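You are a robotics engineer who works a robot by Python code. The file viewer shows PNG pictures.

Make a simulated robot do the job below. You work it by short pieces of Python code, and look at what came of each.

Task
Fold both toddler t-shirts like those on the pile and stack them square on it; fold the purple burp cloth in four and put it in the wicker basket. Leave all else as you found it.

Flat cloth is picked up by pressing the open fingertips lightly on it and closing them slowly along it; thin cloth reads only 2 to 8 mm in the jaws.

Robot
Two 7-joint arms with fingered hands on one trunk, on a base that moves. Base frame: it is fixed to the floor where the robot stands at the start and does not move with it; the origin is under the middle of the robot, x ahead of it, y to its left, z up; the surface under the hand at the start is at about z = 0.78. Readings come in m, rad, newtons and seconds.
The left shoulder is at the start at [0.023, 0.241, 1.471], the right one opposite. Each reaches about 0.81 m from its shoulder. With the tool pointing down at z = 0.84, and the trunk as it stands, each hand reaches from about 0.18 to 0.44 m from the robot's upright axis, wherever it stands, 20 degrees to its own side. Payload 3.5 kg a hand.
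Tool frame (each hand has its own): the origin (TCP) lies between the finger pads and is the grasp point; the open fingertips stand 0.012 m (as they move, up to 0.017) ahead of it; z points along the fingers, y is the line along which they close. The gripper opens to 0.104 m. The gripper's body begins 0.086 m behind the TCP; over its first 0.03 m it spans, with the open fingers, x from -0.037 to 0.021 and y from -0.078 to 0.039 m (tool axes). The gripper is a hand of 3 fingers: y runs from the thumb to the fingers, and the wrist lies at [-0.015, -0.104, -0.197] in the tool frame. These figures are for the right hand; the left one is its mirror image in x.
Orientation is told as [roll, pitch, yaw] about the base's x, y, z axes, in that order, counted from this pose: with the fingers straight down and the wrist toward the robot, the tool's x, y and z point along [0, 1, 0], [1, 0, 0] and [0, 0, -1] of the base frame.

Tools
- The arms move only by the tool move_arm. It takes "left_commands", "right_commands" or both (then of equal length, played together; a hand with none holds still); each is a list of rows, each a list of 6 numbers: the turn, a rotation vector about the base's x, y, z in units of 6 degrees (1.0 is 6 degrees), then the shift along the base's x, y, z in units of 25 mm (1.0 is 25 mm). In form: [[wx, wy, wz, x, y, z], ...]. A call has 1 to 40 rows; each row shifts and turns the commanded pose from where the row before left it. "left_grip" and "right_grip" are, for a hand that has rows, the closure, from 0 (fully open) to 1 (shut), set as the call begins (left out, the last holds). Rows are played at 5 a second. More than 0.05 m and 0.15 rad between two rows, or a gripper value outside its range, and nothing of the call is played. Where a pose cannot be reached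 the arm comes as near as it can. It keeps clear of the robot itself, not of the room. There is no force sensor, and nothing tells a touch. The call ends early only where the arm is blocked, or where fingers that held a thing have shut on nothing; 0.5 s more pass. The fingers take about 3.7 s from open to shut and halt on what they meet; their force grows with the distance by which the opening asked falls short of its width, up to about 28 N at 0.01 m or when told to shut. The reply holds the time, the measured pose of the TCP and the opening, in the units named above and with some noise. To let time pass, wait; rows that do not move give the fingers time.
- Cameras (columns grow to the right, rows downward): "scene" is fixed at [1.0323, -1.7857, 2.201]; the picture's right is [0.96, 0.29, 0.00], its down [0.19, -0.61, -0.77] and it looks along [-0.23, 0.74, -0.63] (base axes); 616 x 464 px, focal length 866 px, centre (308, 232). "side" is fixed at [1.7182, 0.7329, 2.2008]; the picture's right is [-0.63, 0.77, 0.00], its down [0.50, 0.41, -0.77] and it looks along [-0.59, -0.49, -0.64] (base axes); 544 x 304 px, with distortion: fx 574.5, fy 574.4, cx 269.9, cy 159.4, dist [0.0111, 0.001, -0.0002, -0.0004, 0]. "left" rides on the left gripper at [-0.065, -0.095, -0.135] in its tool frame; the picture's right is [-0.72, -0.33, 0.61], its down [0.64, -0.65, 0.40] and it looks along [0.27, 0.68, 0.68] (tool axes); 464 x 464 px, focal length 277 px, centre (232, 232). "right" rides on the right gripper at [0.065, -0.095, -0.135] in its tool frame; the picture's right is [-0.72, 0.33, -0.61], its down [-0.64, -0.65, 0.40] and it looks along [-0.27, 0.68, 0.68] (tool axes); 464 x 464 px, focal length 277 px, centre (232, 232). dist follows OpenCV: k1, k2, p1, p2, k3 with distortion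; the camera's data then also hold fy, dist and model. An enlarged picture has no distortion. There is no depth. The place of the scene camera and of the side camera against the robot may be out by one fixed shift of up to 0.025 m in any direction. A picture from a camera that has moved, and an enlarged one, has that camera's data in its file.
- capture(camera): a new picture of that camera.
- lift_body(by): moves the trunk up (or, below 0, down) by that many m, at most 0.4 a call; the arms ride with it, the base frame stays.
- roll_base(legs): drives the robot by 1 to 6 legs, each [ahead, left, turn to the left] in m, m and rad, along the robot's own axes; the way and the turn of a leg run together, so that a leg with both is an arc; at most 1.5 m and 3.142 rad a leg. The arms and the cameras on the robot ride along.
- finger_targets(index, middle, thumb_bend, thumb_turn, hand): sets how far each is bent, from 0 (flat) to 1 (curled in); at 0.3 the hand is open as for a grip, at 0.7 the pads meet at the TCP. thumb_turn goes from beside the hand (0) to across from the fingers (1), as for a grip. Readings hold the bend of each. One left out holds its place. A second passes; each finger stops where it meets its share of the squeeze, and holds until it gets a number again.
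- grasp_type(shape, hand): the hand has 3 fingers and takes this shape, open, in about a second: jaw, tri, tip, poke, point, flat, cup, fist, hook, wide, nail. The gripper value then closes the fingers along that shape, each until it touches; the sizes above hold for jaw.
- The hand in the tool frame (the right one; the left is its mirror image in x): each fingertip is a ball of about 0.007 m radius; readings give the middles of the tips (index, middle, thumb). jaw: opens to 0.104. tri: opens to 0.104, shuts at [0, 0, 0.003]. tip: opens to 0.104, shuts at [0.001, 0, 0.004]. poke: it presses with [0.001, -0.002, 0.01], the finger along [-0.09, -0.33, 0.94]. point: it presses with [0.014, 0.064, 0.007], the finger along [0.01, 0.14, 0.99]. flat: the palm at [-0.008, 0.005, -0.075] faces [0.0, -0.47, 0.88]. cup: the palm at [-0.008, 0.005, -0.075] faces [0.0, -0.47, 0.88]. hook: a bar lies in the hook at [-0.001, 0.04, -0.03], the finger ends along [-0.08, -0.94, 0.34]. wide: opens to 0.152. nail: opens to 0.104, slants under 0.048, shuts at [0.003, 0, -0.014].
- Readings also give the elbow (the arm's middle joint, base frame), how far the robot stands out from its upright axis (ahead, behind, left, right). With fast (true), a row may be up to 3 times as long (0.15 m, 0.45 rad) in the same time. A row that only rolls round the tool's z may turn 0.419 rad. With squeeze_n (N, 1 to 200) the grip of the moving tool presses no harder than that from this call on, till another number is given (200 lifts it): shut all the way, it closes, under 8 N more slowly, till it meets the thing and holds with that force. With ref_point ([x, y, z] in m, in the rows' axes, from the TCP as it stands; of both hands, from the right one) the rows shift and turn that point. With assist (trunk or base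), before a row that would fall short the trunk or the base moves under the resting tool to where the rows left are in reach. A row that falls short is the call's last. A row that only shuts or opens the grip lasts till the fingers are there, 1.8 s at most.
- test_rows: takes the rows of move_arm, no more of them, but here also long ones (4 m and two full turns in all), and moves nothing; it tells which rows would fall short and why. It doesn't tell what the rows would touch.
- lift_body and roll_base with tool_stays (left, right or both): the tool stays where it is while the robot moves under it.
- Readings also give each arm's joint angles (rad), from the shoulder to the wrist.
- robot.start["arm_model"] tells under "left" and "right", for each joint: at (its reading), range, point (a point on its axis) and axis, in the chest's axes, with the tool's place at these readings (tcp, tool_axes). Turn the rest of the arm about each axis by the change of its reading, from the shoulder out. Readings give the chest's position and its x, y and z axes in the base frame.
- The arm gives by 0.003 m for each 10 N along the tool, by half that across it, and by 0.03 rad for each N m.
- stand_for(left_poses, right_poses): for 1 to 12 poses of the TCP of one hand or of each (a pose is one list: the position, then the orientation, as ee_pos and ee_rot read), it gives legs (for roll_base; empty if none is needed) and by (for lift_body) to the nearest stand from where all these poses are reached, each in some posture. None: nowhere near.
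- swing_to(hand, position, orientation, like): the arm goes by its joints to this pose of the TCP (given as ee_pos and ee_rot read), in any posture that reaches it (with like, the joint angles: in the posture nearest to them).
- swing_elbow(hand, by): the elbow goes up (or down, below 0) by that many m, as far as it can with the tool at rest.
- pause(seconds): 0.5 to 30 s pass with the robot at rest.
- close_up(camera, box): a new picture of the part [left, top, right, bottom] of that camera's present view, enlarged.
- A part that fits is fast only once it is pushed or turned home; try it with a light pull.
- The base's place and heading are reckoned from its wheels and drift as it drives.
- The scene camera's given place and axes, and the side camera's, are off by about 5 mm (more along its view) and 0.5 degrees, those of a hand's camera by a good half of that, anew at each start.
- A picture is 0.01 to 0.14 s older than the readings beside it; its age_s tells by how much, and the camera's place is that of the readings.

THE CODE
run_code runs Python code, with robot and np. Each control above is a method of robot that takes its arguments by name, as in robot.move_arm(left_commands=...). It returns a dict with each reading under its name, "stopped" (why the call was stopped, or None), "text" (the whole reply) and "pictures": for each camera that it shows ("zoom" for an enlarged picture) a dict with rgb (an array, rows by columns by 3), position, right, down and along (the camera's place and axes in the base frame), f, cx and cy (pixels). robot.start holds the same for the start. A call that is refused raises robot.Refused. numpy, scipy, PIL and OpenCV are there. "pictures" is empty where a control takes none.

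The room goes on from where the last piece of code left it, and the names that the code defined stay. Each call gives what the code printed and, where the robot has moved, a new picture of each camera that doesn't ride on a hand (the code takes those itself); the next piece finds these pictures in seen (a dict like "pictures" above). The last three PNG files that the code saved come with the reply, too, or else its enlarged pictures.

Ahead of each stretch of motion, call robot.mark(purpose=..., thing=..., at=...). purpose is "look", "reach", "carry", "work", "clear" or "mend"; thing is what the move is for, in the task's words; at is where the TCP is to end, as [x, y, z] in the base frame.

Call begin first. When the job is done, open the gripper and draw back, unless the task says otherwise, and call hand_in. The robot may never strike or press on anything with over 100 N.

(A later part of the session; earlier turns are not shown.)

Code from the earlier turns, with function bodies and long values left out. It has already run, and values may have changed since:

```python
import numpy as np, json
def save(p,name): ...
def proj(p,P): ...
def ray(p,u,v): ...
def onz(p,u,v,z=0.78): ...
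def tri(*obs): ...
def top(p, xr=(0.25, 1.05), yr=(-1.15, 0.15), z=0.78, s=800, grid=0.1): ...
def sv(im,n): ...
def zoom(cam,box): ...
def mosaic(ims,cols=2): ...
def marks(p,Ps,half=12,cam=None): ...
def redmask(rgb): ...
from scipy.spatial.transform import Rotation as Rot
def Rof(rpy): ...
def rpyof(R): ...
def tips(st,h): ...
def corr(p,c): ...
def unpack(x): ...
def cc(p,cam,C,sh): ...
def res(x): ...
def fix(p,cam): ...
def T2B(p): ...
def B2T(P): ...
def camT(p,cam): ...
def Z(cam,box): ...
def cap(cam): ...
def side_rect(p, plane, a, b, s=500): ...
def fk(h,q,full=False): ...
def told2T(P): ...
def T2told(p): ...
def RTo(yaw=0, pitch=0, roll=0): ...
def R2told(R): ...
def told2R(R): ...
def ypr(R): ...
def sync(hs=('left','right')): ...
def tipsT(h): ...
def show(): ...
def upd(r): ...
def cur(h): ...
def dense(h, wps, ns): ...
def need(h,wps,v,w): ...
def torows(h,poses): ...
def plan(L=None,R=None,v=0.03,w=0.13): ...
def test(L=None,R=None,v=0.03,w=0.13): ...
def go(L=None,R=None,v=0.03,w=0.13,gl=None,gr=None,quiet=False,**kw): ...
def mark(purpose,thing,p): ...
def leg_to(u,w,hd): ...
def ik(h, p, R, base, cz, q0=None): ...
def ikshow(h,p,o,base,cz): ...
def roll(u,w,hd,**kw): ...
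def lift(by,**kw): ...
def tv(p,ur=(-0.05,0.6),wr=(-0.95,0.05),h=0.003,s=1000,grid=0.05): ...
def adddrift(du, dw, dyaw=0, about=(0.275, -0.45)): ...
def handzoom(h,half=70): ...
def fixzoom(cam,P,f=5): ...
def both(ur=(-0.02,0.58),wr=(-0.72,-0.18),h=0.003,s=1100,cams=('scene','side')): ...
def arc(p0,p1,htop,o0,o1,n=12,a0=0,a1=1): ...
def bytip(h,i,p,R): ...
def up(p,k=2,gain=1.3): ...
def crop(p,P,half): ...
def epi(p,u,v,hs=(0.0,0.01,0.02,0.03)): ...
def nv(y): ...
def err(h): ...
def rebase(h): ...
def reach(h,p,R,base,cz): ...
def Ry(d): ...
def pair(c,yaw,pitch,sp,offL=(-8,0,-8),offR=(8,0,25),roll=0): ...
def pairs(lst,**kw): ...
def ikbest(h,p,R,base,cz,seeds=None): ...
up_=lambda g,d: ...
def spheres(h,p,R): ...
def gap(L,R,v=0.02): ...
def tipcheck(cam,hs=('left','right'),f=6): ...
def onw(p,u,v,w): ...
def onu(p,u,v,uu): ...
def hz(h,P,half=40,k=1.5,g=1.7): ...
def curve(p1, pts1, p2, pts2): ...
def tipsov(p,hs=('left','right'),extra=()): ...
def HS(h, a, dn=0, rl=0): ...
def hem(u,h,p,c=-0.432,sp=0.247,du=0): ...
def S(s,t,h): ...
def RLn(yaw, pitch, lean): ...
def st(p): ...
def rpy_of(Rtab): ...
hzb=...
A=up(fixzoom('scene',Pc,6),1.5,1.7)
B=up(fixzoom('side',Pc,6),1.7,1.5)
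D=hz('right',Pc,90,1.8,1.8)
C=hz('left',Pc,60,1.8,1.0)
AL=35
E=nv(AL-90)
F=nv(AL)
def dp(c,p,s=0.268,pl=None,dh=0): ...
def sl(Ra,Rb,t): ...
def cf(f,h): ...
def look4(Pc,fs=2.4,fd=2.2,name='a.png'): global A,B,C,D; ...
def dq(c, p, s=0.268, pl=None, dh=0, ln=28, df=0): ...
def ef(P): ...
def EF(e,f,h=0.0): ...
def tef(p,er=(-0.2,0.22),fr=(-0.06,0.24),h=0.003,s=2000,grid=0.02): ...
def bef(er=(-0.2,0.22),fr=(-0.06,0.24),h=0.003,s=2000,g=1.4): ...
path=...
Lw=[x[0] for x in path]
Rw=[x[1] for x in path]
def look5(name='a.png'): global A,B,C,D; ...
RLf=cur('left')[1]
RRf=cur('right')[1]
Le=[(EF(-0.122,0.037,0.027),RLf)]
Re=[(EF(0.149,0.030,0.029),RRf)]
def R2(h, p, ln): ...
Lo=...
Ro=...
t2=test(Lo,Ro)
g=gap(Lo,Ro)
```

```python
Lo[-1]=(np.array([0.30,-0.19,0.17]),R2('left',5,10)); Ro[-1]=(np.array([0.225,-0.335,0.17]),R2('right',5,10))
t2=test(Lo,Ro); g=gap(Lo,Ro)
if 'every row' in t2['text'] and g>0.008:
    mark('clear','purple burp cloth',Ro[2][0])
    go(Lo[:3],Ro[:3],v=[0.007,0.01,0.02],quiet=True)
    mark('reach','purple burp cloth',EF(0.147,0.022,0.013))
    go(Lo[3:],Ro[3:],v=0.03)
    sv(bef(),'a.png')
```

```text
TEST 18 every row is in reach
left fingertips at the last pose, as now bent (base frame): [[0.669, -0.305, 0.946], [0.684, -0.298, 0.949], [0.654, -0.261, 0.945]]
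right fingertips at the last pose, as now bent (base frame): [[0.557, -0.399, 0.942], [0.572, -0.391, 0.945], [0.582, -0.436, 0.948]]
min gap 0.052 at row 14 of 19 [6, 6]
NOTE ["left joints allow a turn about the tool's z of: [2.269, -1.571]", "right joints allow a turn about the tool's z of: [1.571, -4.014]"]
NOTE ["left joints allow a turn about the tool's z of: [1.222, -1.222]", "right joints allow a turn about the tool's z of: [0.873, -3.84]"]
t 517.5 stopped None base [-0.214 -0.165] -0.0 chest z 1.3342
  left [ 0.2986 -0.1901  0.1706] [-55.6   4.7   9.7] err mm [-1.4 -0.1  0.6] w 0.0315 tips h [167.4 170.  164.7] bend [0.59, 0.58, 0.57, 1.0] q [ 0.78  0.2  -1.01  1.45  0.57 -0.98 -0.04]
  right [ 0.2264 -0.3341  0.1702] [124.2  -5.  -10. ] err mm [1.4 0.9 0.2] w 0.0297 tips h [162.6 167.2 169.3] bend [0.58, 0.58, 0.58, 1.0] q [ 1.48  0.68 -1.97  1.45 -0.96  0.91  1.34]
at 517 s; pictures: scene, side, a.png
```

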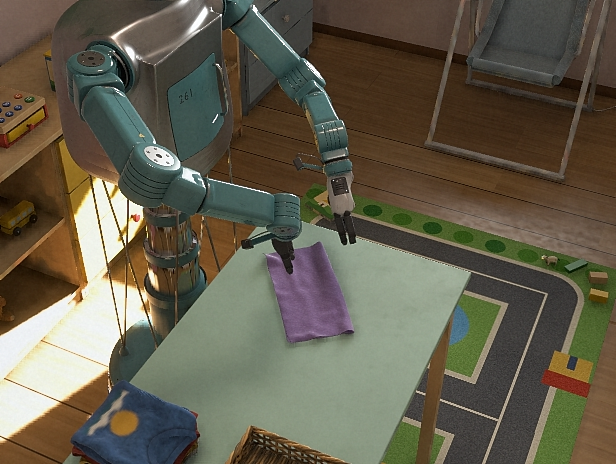

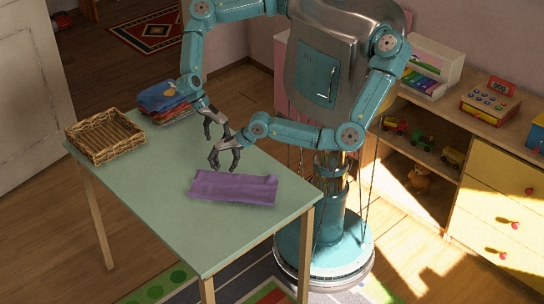

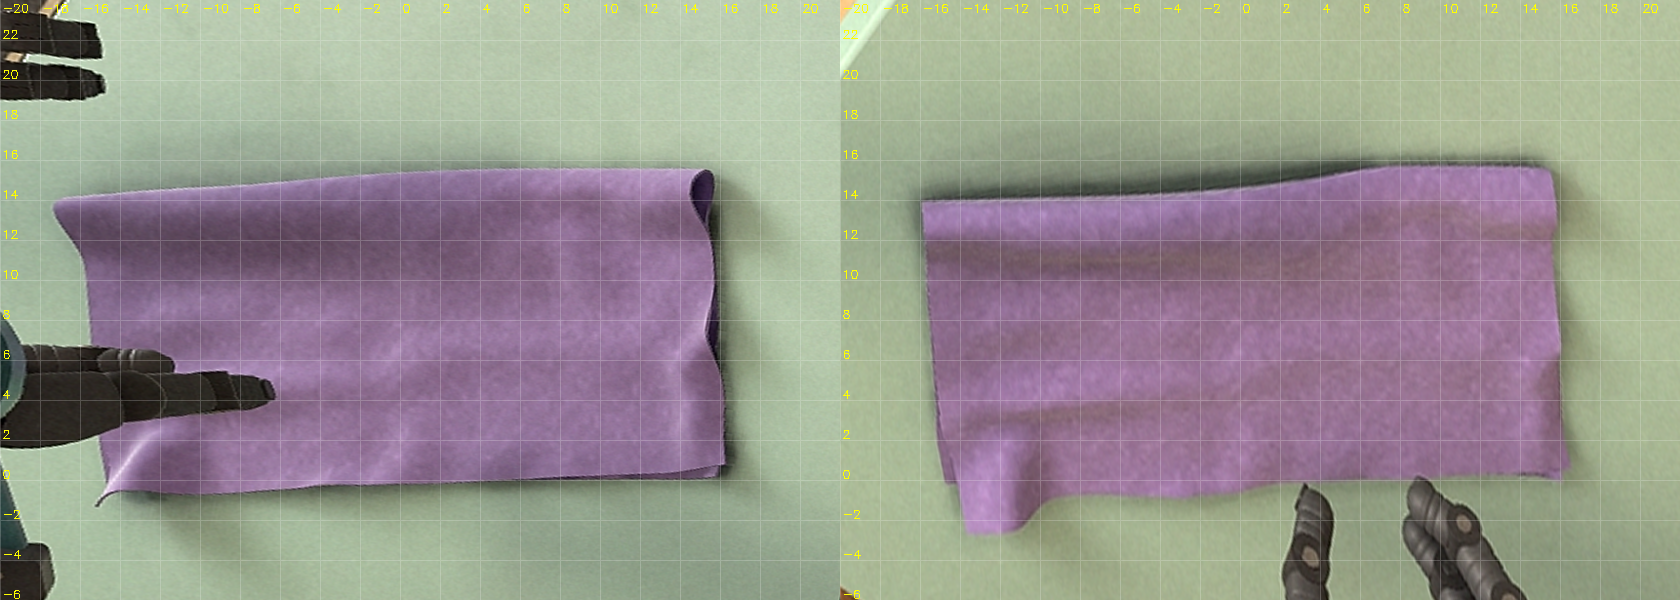

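```python
mark('reach','purple burp cloth',EF(0.147,0.022,0.013))
roll(-0.19,-0.30,0)
lift(-0.075)
sv(mosaic([tipcheck('scene'),tipcheck('side')]),'a.png')
Pc=EF(0.15,0.075,0.005)
C=hzb('left',[EF(0.1,-0.01),EF(0.18,-0.01),EF(0.1,0.17),EF(0.18,0.17)],1.8,1.4); D=hzb('right',[EF(0.1,-0.01),EF(0.18,-0.01),EF(0.1,0.17),EF(0.18,0.17)],1.8,1.4)
sv(mosaic([C,D]),'b.png')
print(ef(cur('left')[0]),ef(cur('right')[0]))
```

```text
t 519.3 stopped None base [-0.187 -0.303] -0.3 chest z 1.3342
  left [ 0.3227 -0.328   0.1703] [-55.7   4.7   9.8] err mm [0. 0. 0.] w 0.0315 tips h [167.1 169.8 164.4] bend [0.59, 0.58, 0.57, 1.0] q [ 0.78  0.21 -1.01  1.45  0.57 -0.97 -0.05]
  right [ 0.2504 -0.4723  0.1701] [124.   -4.9 -10. ] err mm [0. 0. 0.] w 0.0297 tips h [162.5 167.1 169.2] bend [0.58, 0.58, 0.58, 1.0] q [ 1.48  0.68 -1.97  1.45 -0.96  0.91  1.34]
t 520.8 stopped None base [-0.187 -0.303] -0.3 chest z 1.2592
  left [ 0.323  -0.329   0.0962] [-55.7   4.7   9.9] err mm [0. 0. 0.] w 0.0315 tips h [93.  95.7 90.3] bend [0.59, 0.58, 0.57, 1.0] q [ 0.72  0.17 -0.9   1.52  0.5  -1.05 -0.12]
  right [ 0.2502 -0.473   0.0962] [124.   -4.9 -10.1] err mm [0. 0. 0.] w 0.0297 tips h [88.6 93.2 95.3] bend [0.58, 0.58, 0.58, 1.0] q [ 1.33  0.76 -1.67  1.54 -1.21  1.03  1.48]
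[0.1336 0.1054 0.0962] [ 0.2099 -0.0368  0.0962]
at 521 s; pictures: scene, side, a.png, b.png
```

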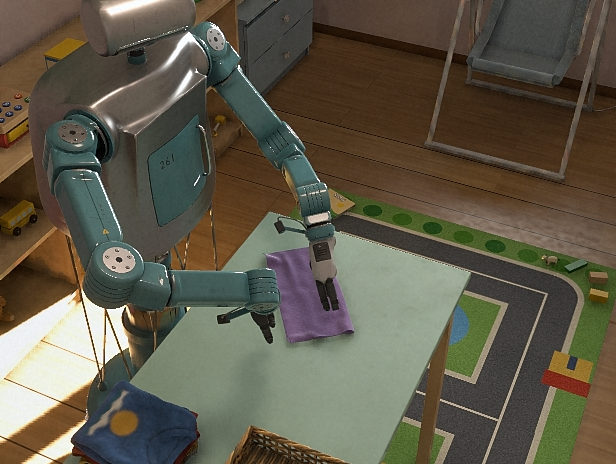

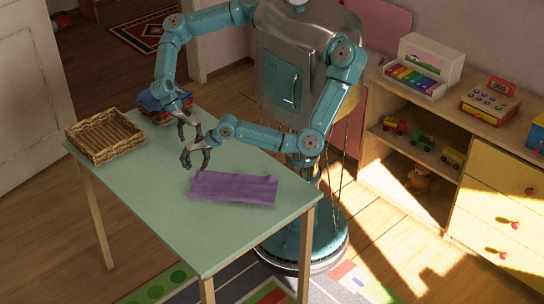

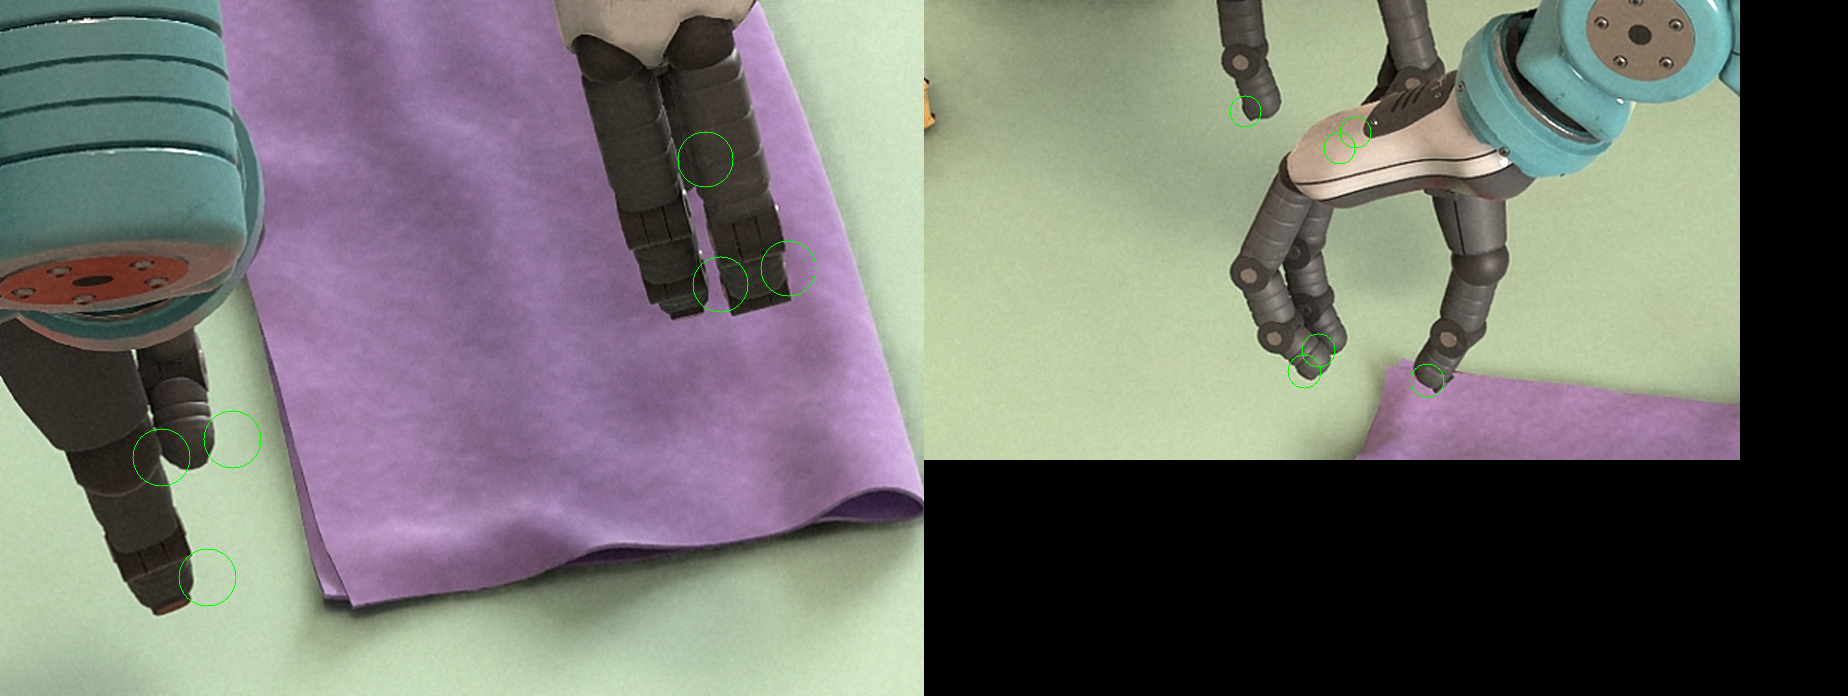

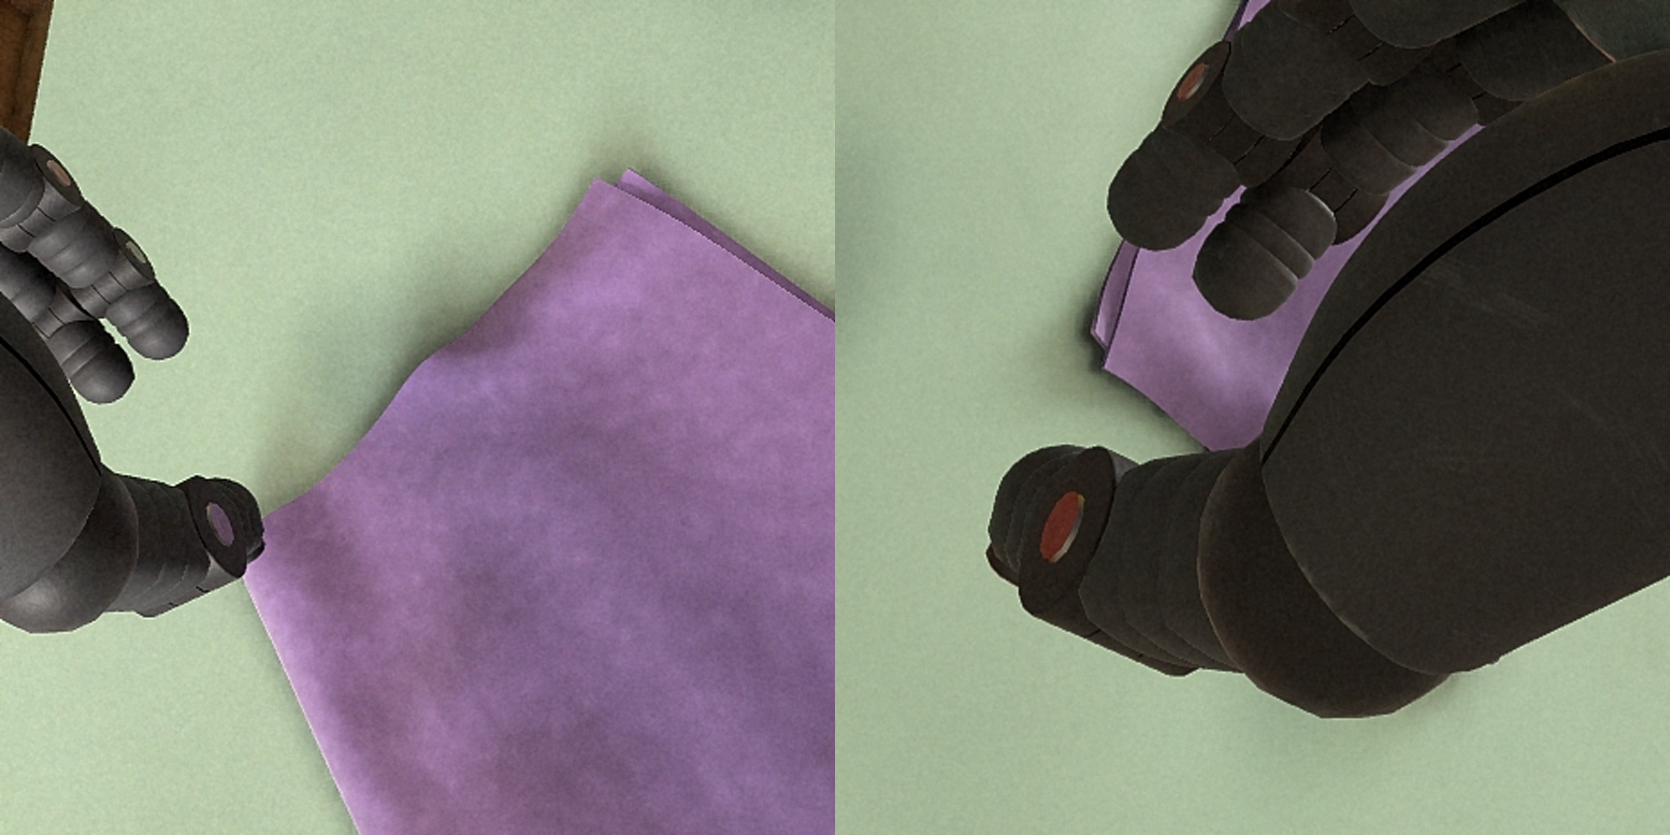

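```python
A=up(fixzoom('scene',EF(0.15,0.07),6),1.5,1.6); B=up(fixzoom('side',EF(0.15,0.07),6),1.7,1.5)
print('top corner hands',[ef(x) if i==0 else x for i,x in enumerate(tri((C,597,179),(D,1105-835,368)))],'low',[ef(x) if i==0 else x for i,x in enumerate(tri((C,630,168),(D,1092-835,330)))])
for hh in (0.006,0.009): print(ef(onz(C,597,179,hh)),ef(onz(D,1105-835,368,hh)))
print('edge',[ef(onz(C,x,y,0.006)) for x,y in ((555,240),(470,330),(415,370),(360,440),(310,490),(268,515),(248,585),(355,830))])
sv(mosaic([A,B]),'a.png')
```

```text
top corner hands [array([0.167 , 0.0161, 0.0046]), [np.float64(0.00036925309133711446), np.float64(0.00036925309133704567)]] low [array([0.1628, 0.0092, 0.0047]), [np.float64(0.00010364890840286556), np.float64(0.00010364890840289535)]]
[0.1658 0.0159 0.006 ] [0.1679 0.0156 0.006 ]
[0.1638 0.0159 0.009 ] [0.1696 0.0137 0.009 ]
edge [array([0.161 , 0.0331, 0.006 ]), array([0.158 , 0.0641, 0.006 ]), array([0.1601, 0.0825, 0.006 ]), array([0.1553, 0.1073, 0.006 ]), array([0.1539, 0.1288, 0.006 ]), array([0.1569, 0.1453, 0.006 ]), array([0.144 , 0.1619, 0.006 ]), array([0.0787, 0.1608, 0.006 ])]
at 521 s; pictures: a.png
```

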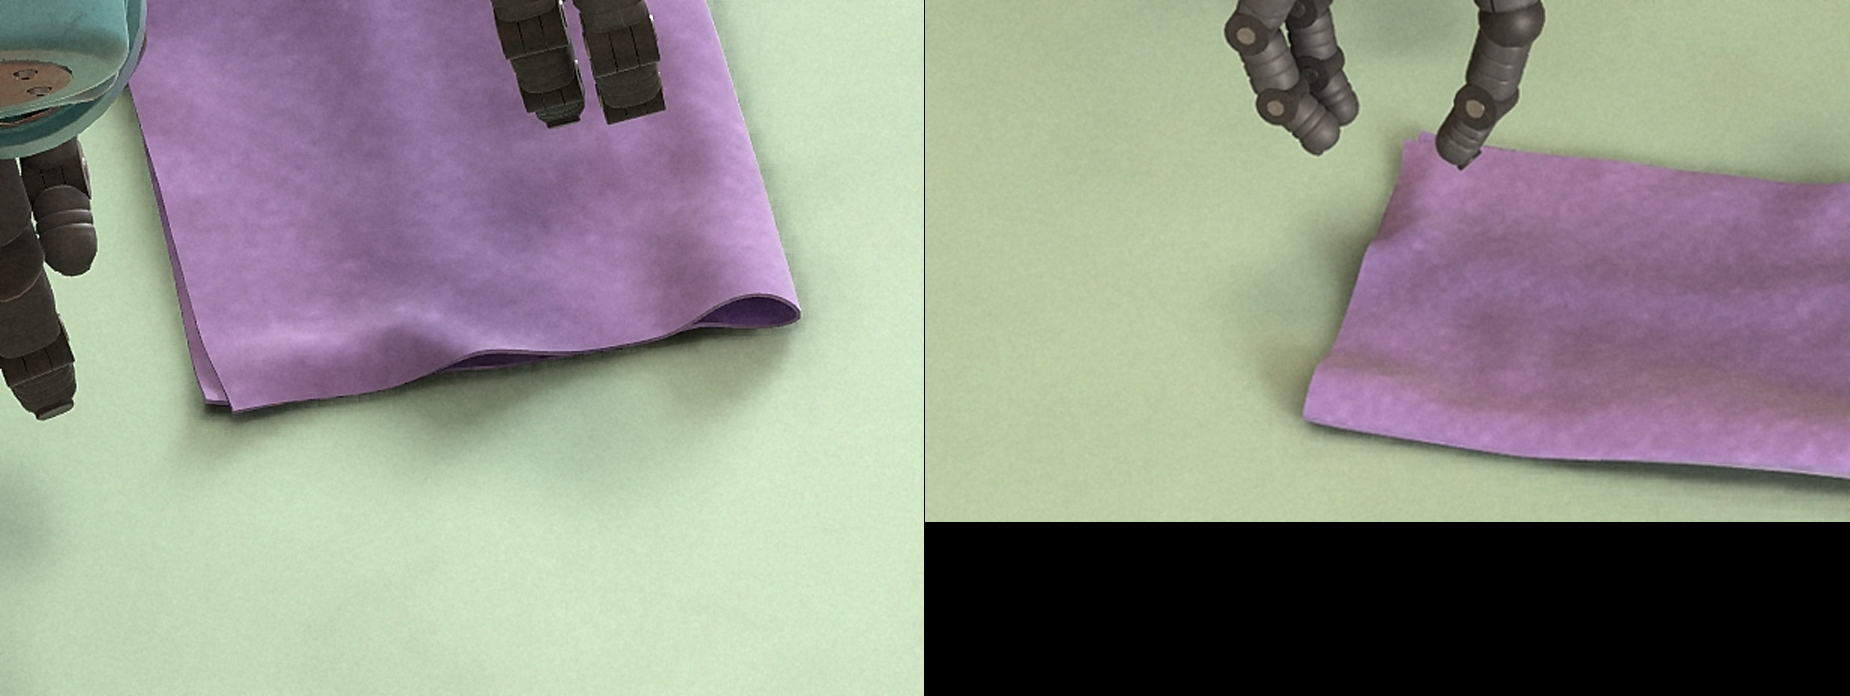

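```python
Pf=tri((A,234,411),(B,1405-925,140)); Ph=tri((C,597,179),(D,1105-835,368)); print(Pf,ef(Pf[0]),Ph[0])
Pf2=tri((A,206,402),(B,1421-925,131)); Ph2=tri((C,630,168),(D,1092-835,330)); print(ef(Pf2[0]),ef(Ph2[0]))
d=(Pf[0]-Ph[0]+Pf2[0]-Ph2[0])/2; print(d)
adddrift(d[0],d[1])
C=hzb('left',[EF(0.1,-0.01),EF(0.18,-0.01),EF(0.1,0.17),EF(0.18,0.17)],1.8,1.4)
sv(np.hstack([tef(C,(0.06,0.2),(-0.03,0.19),0.005,3000,0.01),bef((0.06,0.2),(-0.03,0.19),0.005,3000)]),'a.png')
sv(mosaic([tipcheck('scene'),tipcheck('side')]),'b.png')
print(ef(cur('left')[0]),ef(cur('right')[0]))
```

```text
(array([ 0.26081822, -0.40989886,  0.00506754]), [np.float64(3.513628121882131e-05), np.float64(3.513628121876502e-05)]) [0.1642 0.0081 0.0051] [ 0.26900171 -0.40756019  0.00462105]
[0.16   0.0017 0.005 ] [0.1628 0.0092 0.0047]
[-0.00795145 -0.00219748  0.00035223]
[0.1308 0.0976 0.0962] [ 0.2071 -0.0446  0.0962]
at 521 s; pictures: a.png, b.png
```

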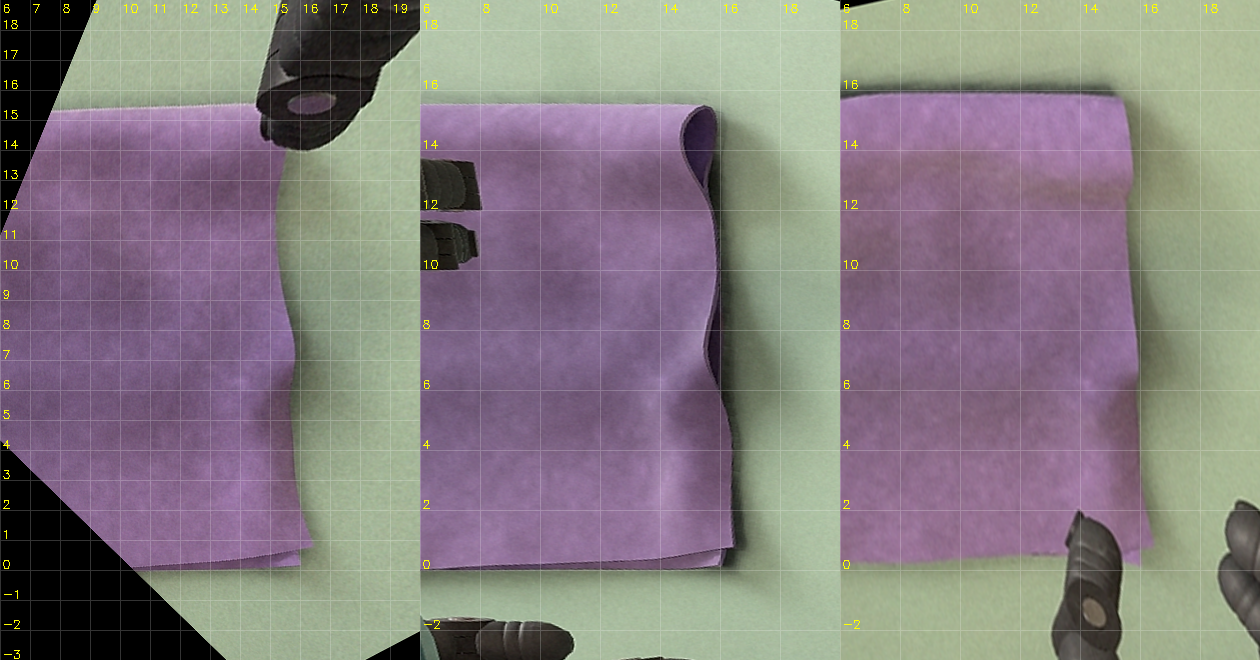

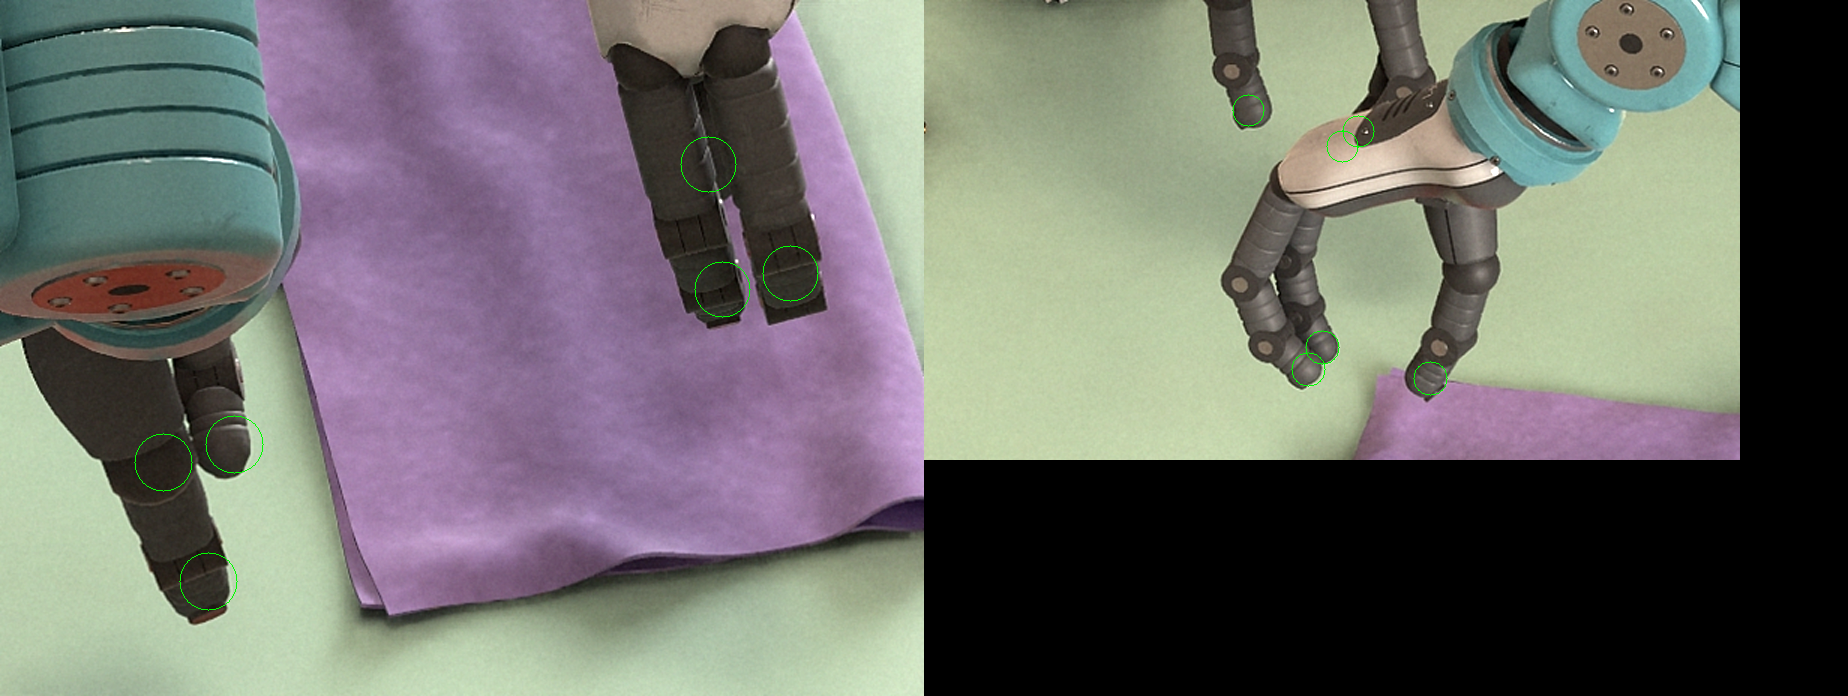

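```python
RL2=R2('left',-1.5,4); RR2=R2('right',-5,3)
gL=EF(0.142,0.126,0.0127); gR=EF(0.149,0.025,0.0127)
Lw=[(gL+[0,0,0.03],RL2),(gL,RL2)]; Rw=[(gR+[0,0,0.03],RR2),(gR,RR2)]
def f2(e,h,p,ln=6,eo=0.007,fl=0.122,fr=0.021,pr=None):
    return (EF(e-eo/2,fl,h),R2('left',p,ln)),(EF(e+eo/2,fr,h),R2('right',p if pr is None else pr,ln))
more=[f2(0.1325,0.0127,-3),f2(0.10,0.06,5),f2(0.02,0.10,15),f2(-0.07,0.075,28),f2(-0.12,0.035,35,fl=0.113,fr=0.012,pr=30)]
t2=test(Lw+[x[0] for x in more],Rw+[x[1] for x in more]); g=gap(Lw+[x[0] for x in more],Rw+[x[1] for x in more])
if 'every row' in t2['text'] and g>0.008:
    mark('reach','purple burp cloth',gR)
    go(Lw,Rw,v=[0.02,0.007],gl=0.655,gr=0.655)
    def look6(name='a.png'):
        global A,B,C,D
        pl=cur('left')[0]; pr=cur('right')[0]; c=(pl+pr)/2
        A=up(fixzoom('scene',c,6),1.5,1.7); B=up(fixzoom('side',c,6),1.7,1.5); C=hz('left',pl,110,1.6,1.5); D=hz('right',pr,110,1.6,1.6)
        sv(mosaic([A,B,C,D]),name); print(ef(pl),ef(pr)); print([ef(t) for t in tipsT('left')],[ef(t) for t in tipsT('right')])
    look6()
```

```text
TEST 18 every row is in reach
left fingertips at the last pose, as now bent (base frame): [[0.57, -0.211, 0.822], [0.585, -0.204, 0.824], [0.56, -0.173, 0.797]]
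right fingertips at the last pose, as now bent (base frame): [[0.468, -0.229, 0.798], [0.483, -0.222, 0.799], [0.489, -0.262, 0.822]]
min gap 0.040 at row 5 of 26 [5, 5]
NOTE ["left joints allow a turn about the tool's z of: [0.524, -1.047]", "right joints allow a turn about the tool's z of: [0.873, -0.175]"]
t 523.5 stopped None base [-0.195 -0.305] -0.3 chest z 1.2593
  left [ 0.345  -0.324   0.0138] [-54.9  -1.4   3.9] err mm [0.3 0.1 1.1] w 0.0354 tips h [ 8.6 10.  11.2] bend [0.57, 0.56, 0.56, 1.0] q [ 0.81  0.03 -0.89  0.98  0.7  -0.87 -0.36]
  right [ 0.2664 -0.3875  0.0153] [125.    4.7  -2.9] err mm [0.4 0.2 2.6] w 0.0349 tips h [12.7 14.3 10.5] bend [0.56, 0.56, 0.57, 1.0] q [ 1.16  0.24 -1.6   0.73 -1.02  1.23  1.18]
[0.142  0.126  0.0127] [0.149  0.025  0.0127]
[array([0.1668, 0.1205, 0.0086]), array([0.1671, 0.137 , 0.01  ]), array([0.1171, 0.1273, 0.0112])] [array([0.1237, 0.0196, 0.0127]), array([0.1237, 0.0362, 0.0143]), array([0.1738, 0.0252, 0.0105])]
at 523 s; pictures: scene, side, a.png
```

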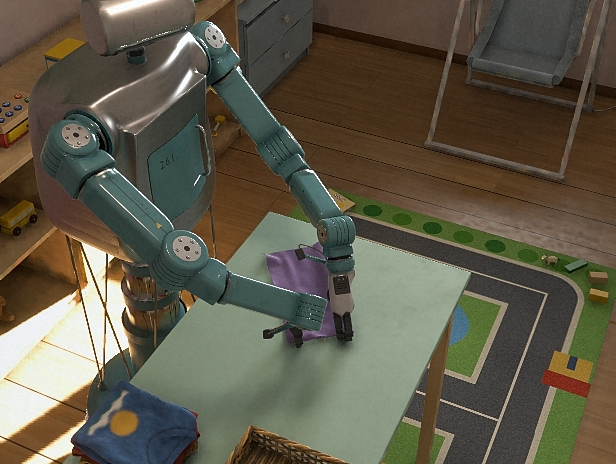

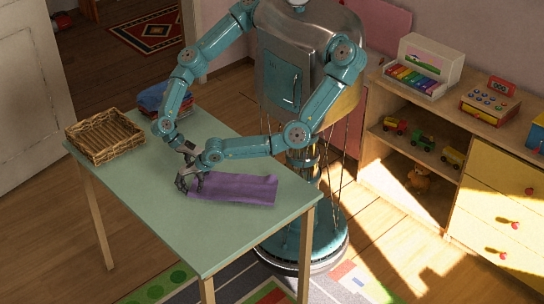

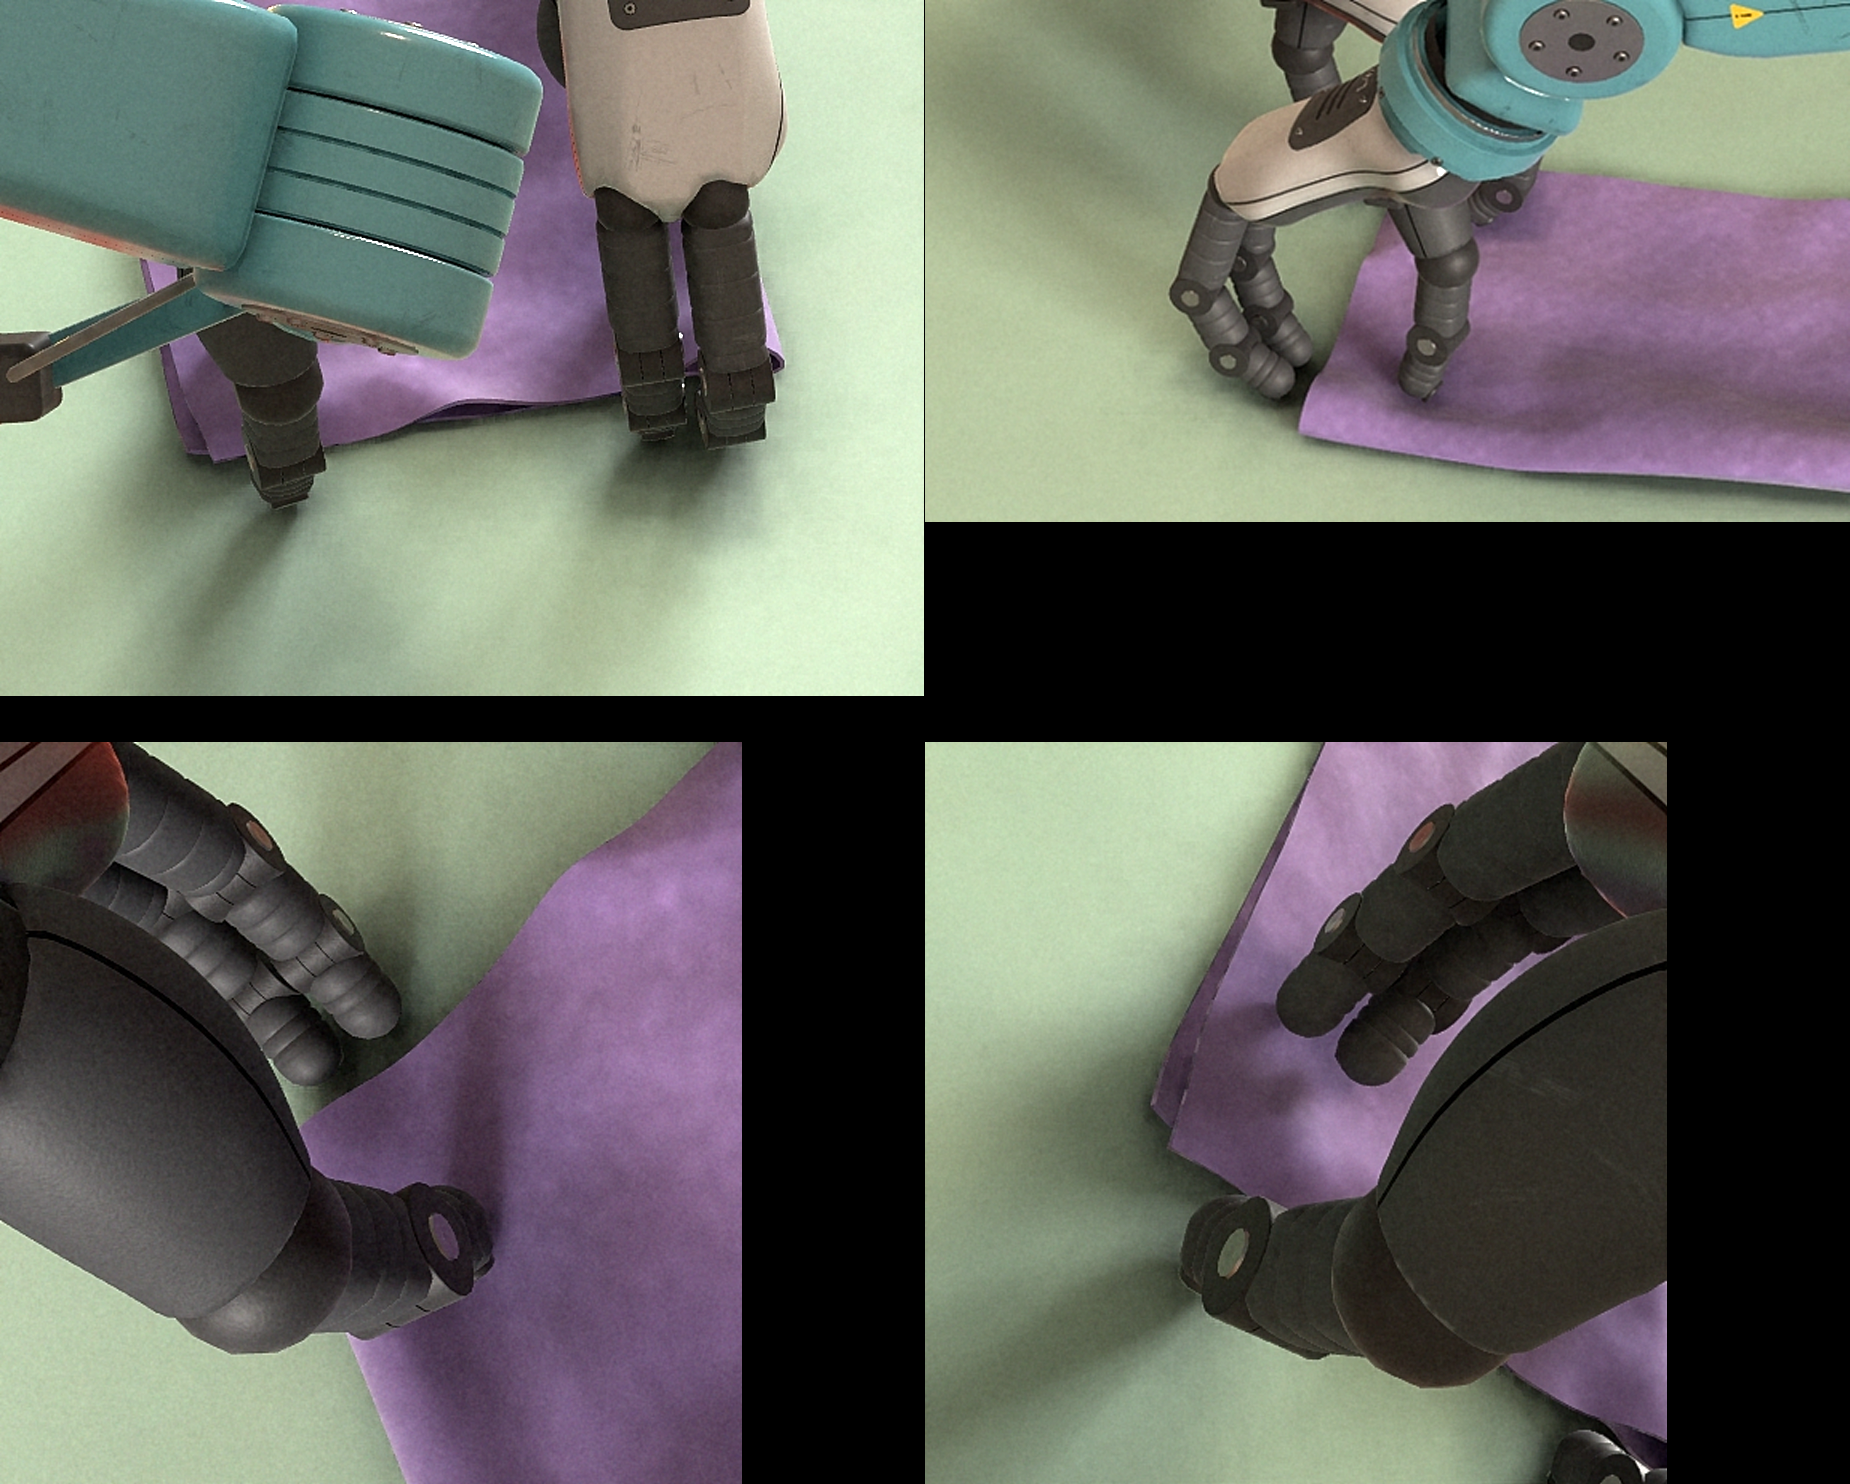

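```python
RR3=R2('right',-2.5,2); RL3=R2('left',-1,3)
n=7
Lw=[(gL-E*0.013*k/n+[0,0,-0.0003],sl(RL2,RL3,min(1,k/2))) for k in range(1,n+1)]; Rw=[(gR-E*0.013*k/n+[0,0,0.0002],sl(RR2,RR3,min(1,k/2))) for k in range(1,n+1)]
Lw+=[(Lw[-1][0]+[0,0,1e-5*k],RL3) for k in (1,2,3)]; Rw+=[(Rw[-1][0]+[0,0,1e-5*k],RR3) for k in (1,2,3)]
mark('work','purple burp cloth',Rw[-1][0])
go(Lw,Rw,gl=1.0,gr=1.0)
look6()
```

```text
NOTE ["left joints allow a turn about the tool's z of: [0.524, -1.222]", "right joints allow a turn about the tool's z of: [0.873, -0.349]"]
t 526.0 stopped None base [-0.195 -0.305] -0.3 chest z 1.2592
  left [ 0.3377 -0.3147  0.0144] [-55.   -0.9   3.1] err mm [ 0.5 -1.3  2. ] w 0.0 tips h [ 9.1 10.9 10.3] bend [0.68, 0.71, 0.7, 1.0] q [ 0.78  0.07 -0.88  1.05  0.7  -0.89 -0.35]
  right [ 0.2592 -0.3757  0.0146] [125.3   2.7  -2.1] err mm [0.7 1.4 1.7] w 0.0 tips h [11.3 10.2 11.1] bend [0.71, 0.71, 0.7, 1.0] q [ 1.17  0.24 -1.63  0.81 -1.05  1.18  1.26]
[0.129  0.126  0.0124] [0.136  0.025  0.0129]
[array([0.135 , 0.1193, 0.0091]), array([0.1319, 0.1362, 0.0109]), array([0.1244, 0.1248, 0.0103])] [array([0.1348, 0.0214, 0.0113]), array([0.1318, 0.0385, 0.0102]), array([0.1438, 0.027 , 0.0111])]
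at 526 s; pictures: scene, side, a.png
```

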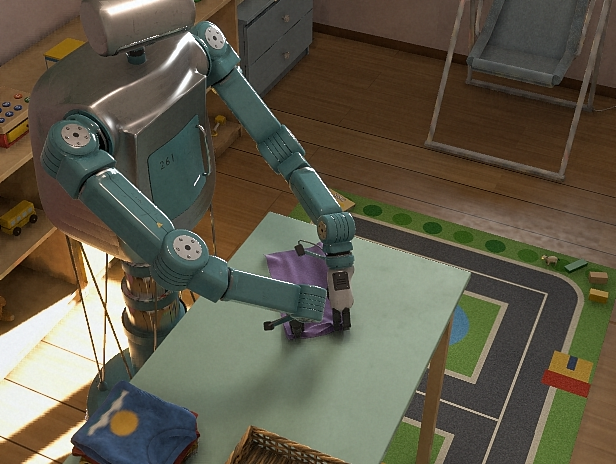

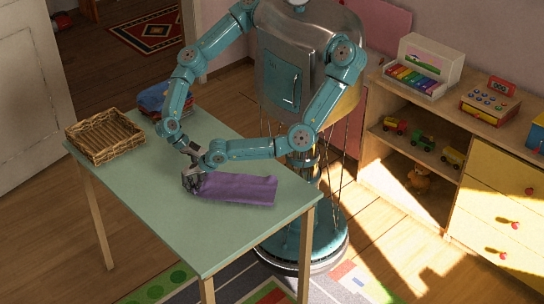

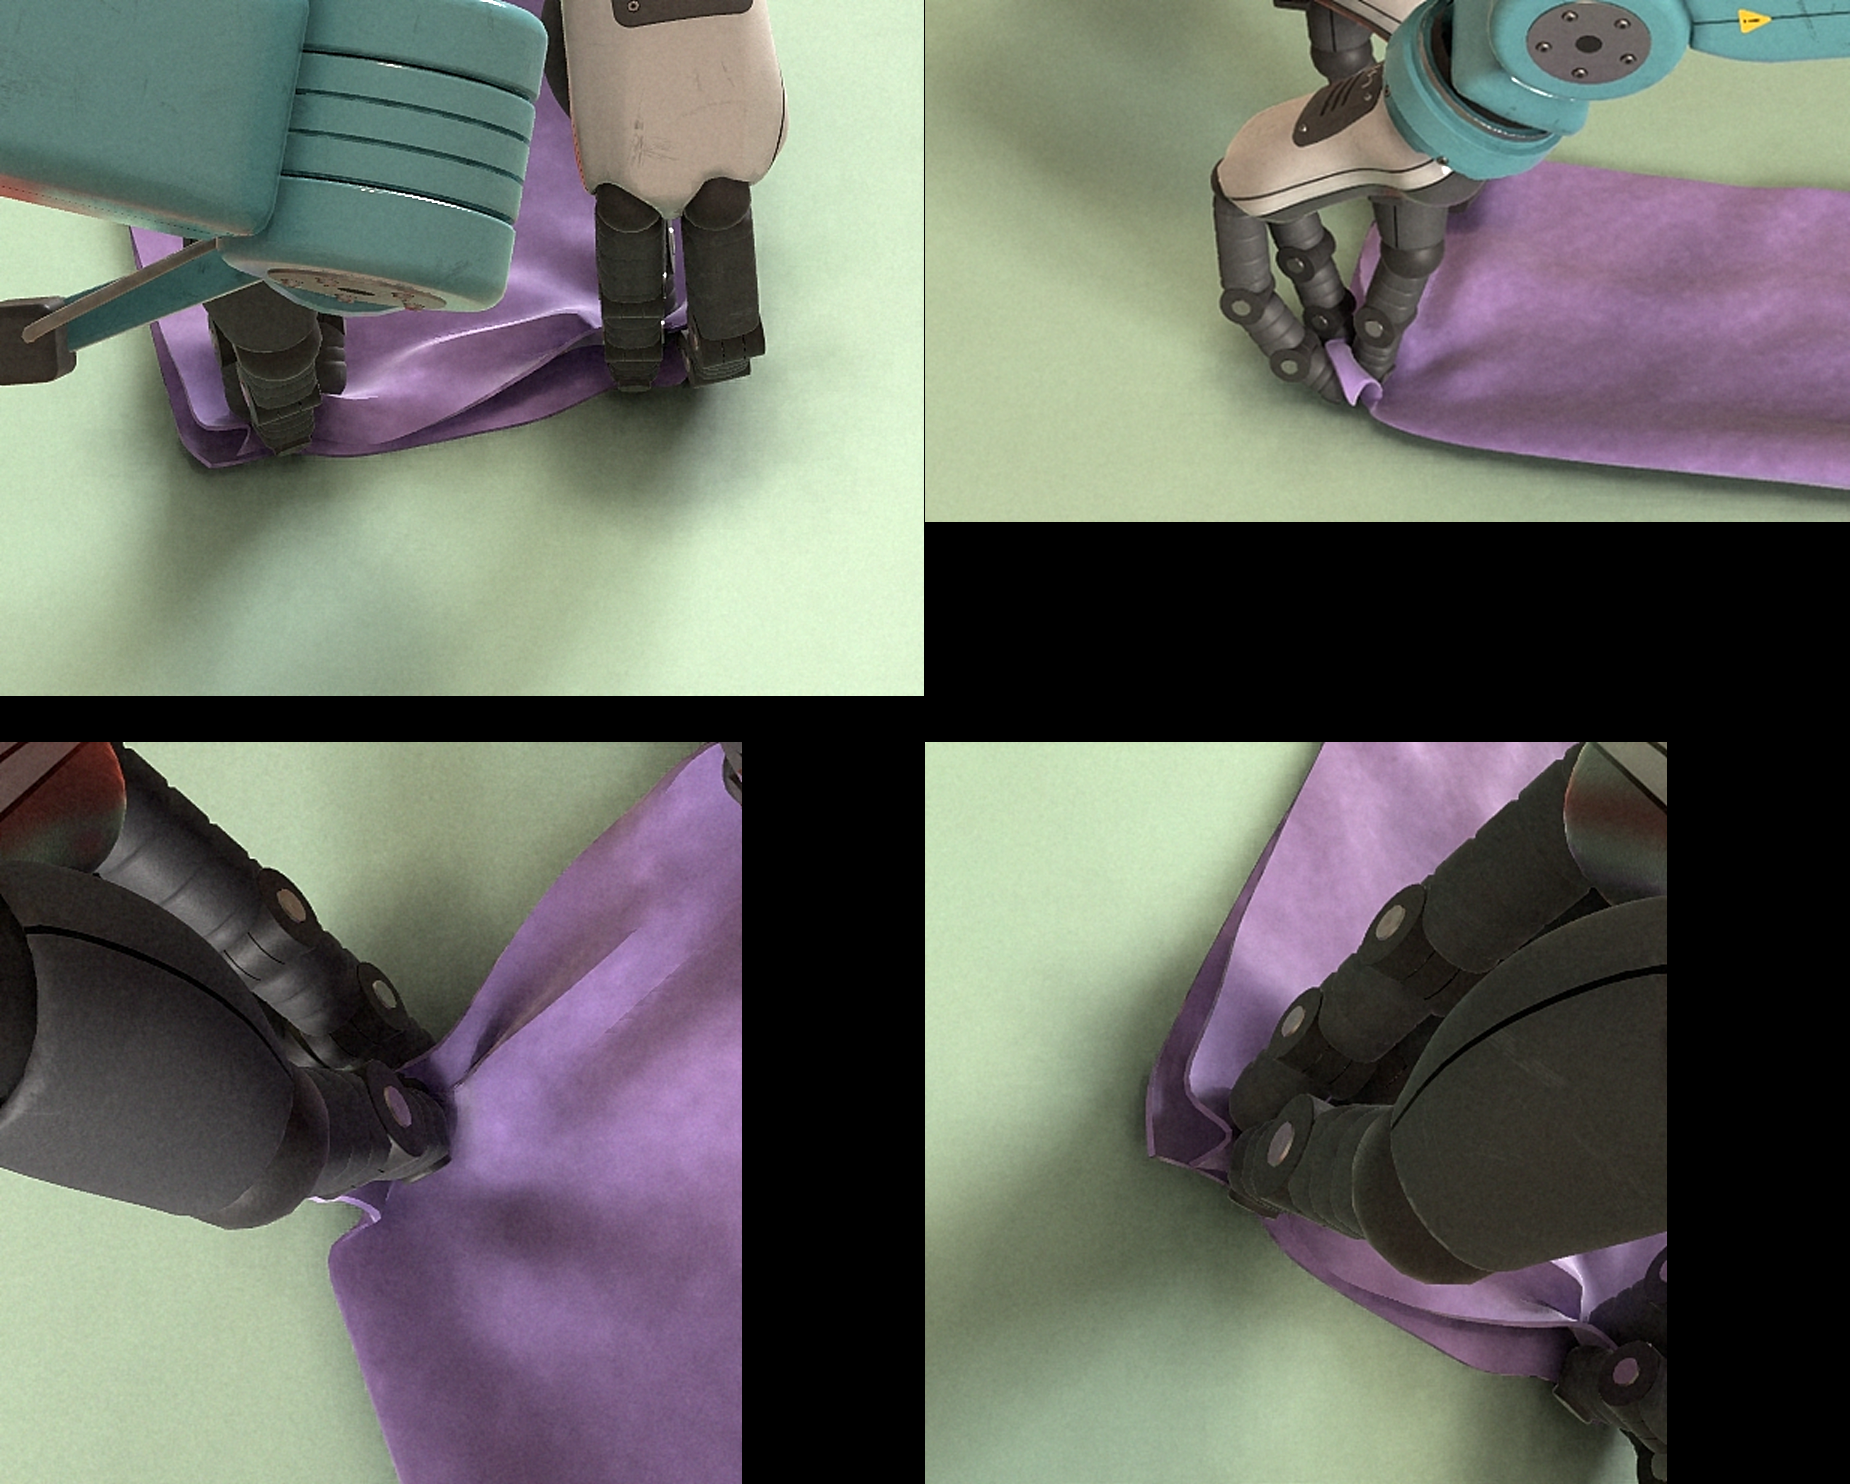

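```python
m=f2(0.125,0.04,0,ln=3,fl=0.126,fr=0.025)
mark('work','purple burp cloth',EF(-0.12,0.012,0.035))
go([m[0]],[m[1]],v=0.008)
look6()
```

```text
NOTE ["left joints allow a turn about the tool's z of: [0.698, -1.222]", "right joints allow a turn about the tool's z of: [0.698, -1.571]"]
t 527.3 stopped None base [-0.195 -0.305] -0.3 chest z 1.2591
  left [ 0.3325 -0.3062  0.0392] [-54.9  -0.3   2.9] err mm [-0.4  1.  -0.8] w 0.0 tips h [33.9 35.7 35.1] bend [0.68, 0.71, 0.7, 1.0] q [ 0.76  0.13 -0.86  1.21  0.7  -0.97 -0.3 ]
  right [ 0.2542 -0.3702  0.0388] [ 1.251e+02  1.000e-01 -2.900e+00] err mm [ 0.1  0.7 -1.2] w 0.0 tips h [35.3 35.  35.2] bend [0.71, 0.7, 0.7, 1.0] q [ 1.23  0.32 -1.67  1.04 -1.11  1.11  1.42]
[0.1215 0.126  0.04  ] [0.1285 0.025  0.04  ]
[array([0.1251, 0.1198, 0.0339]), array([0.122 , 0.1368, 0.0357]), array([0.1145, 0.1254, 0.0351])] [array([0.1276, 0.0195, 0.0353]), array([0.1243, 0.0367, 0.035 ]), array([0.1363, 0.026 , 0.0352])]
at 527 s; pictures: scene, side, a.png
```

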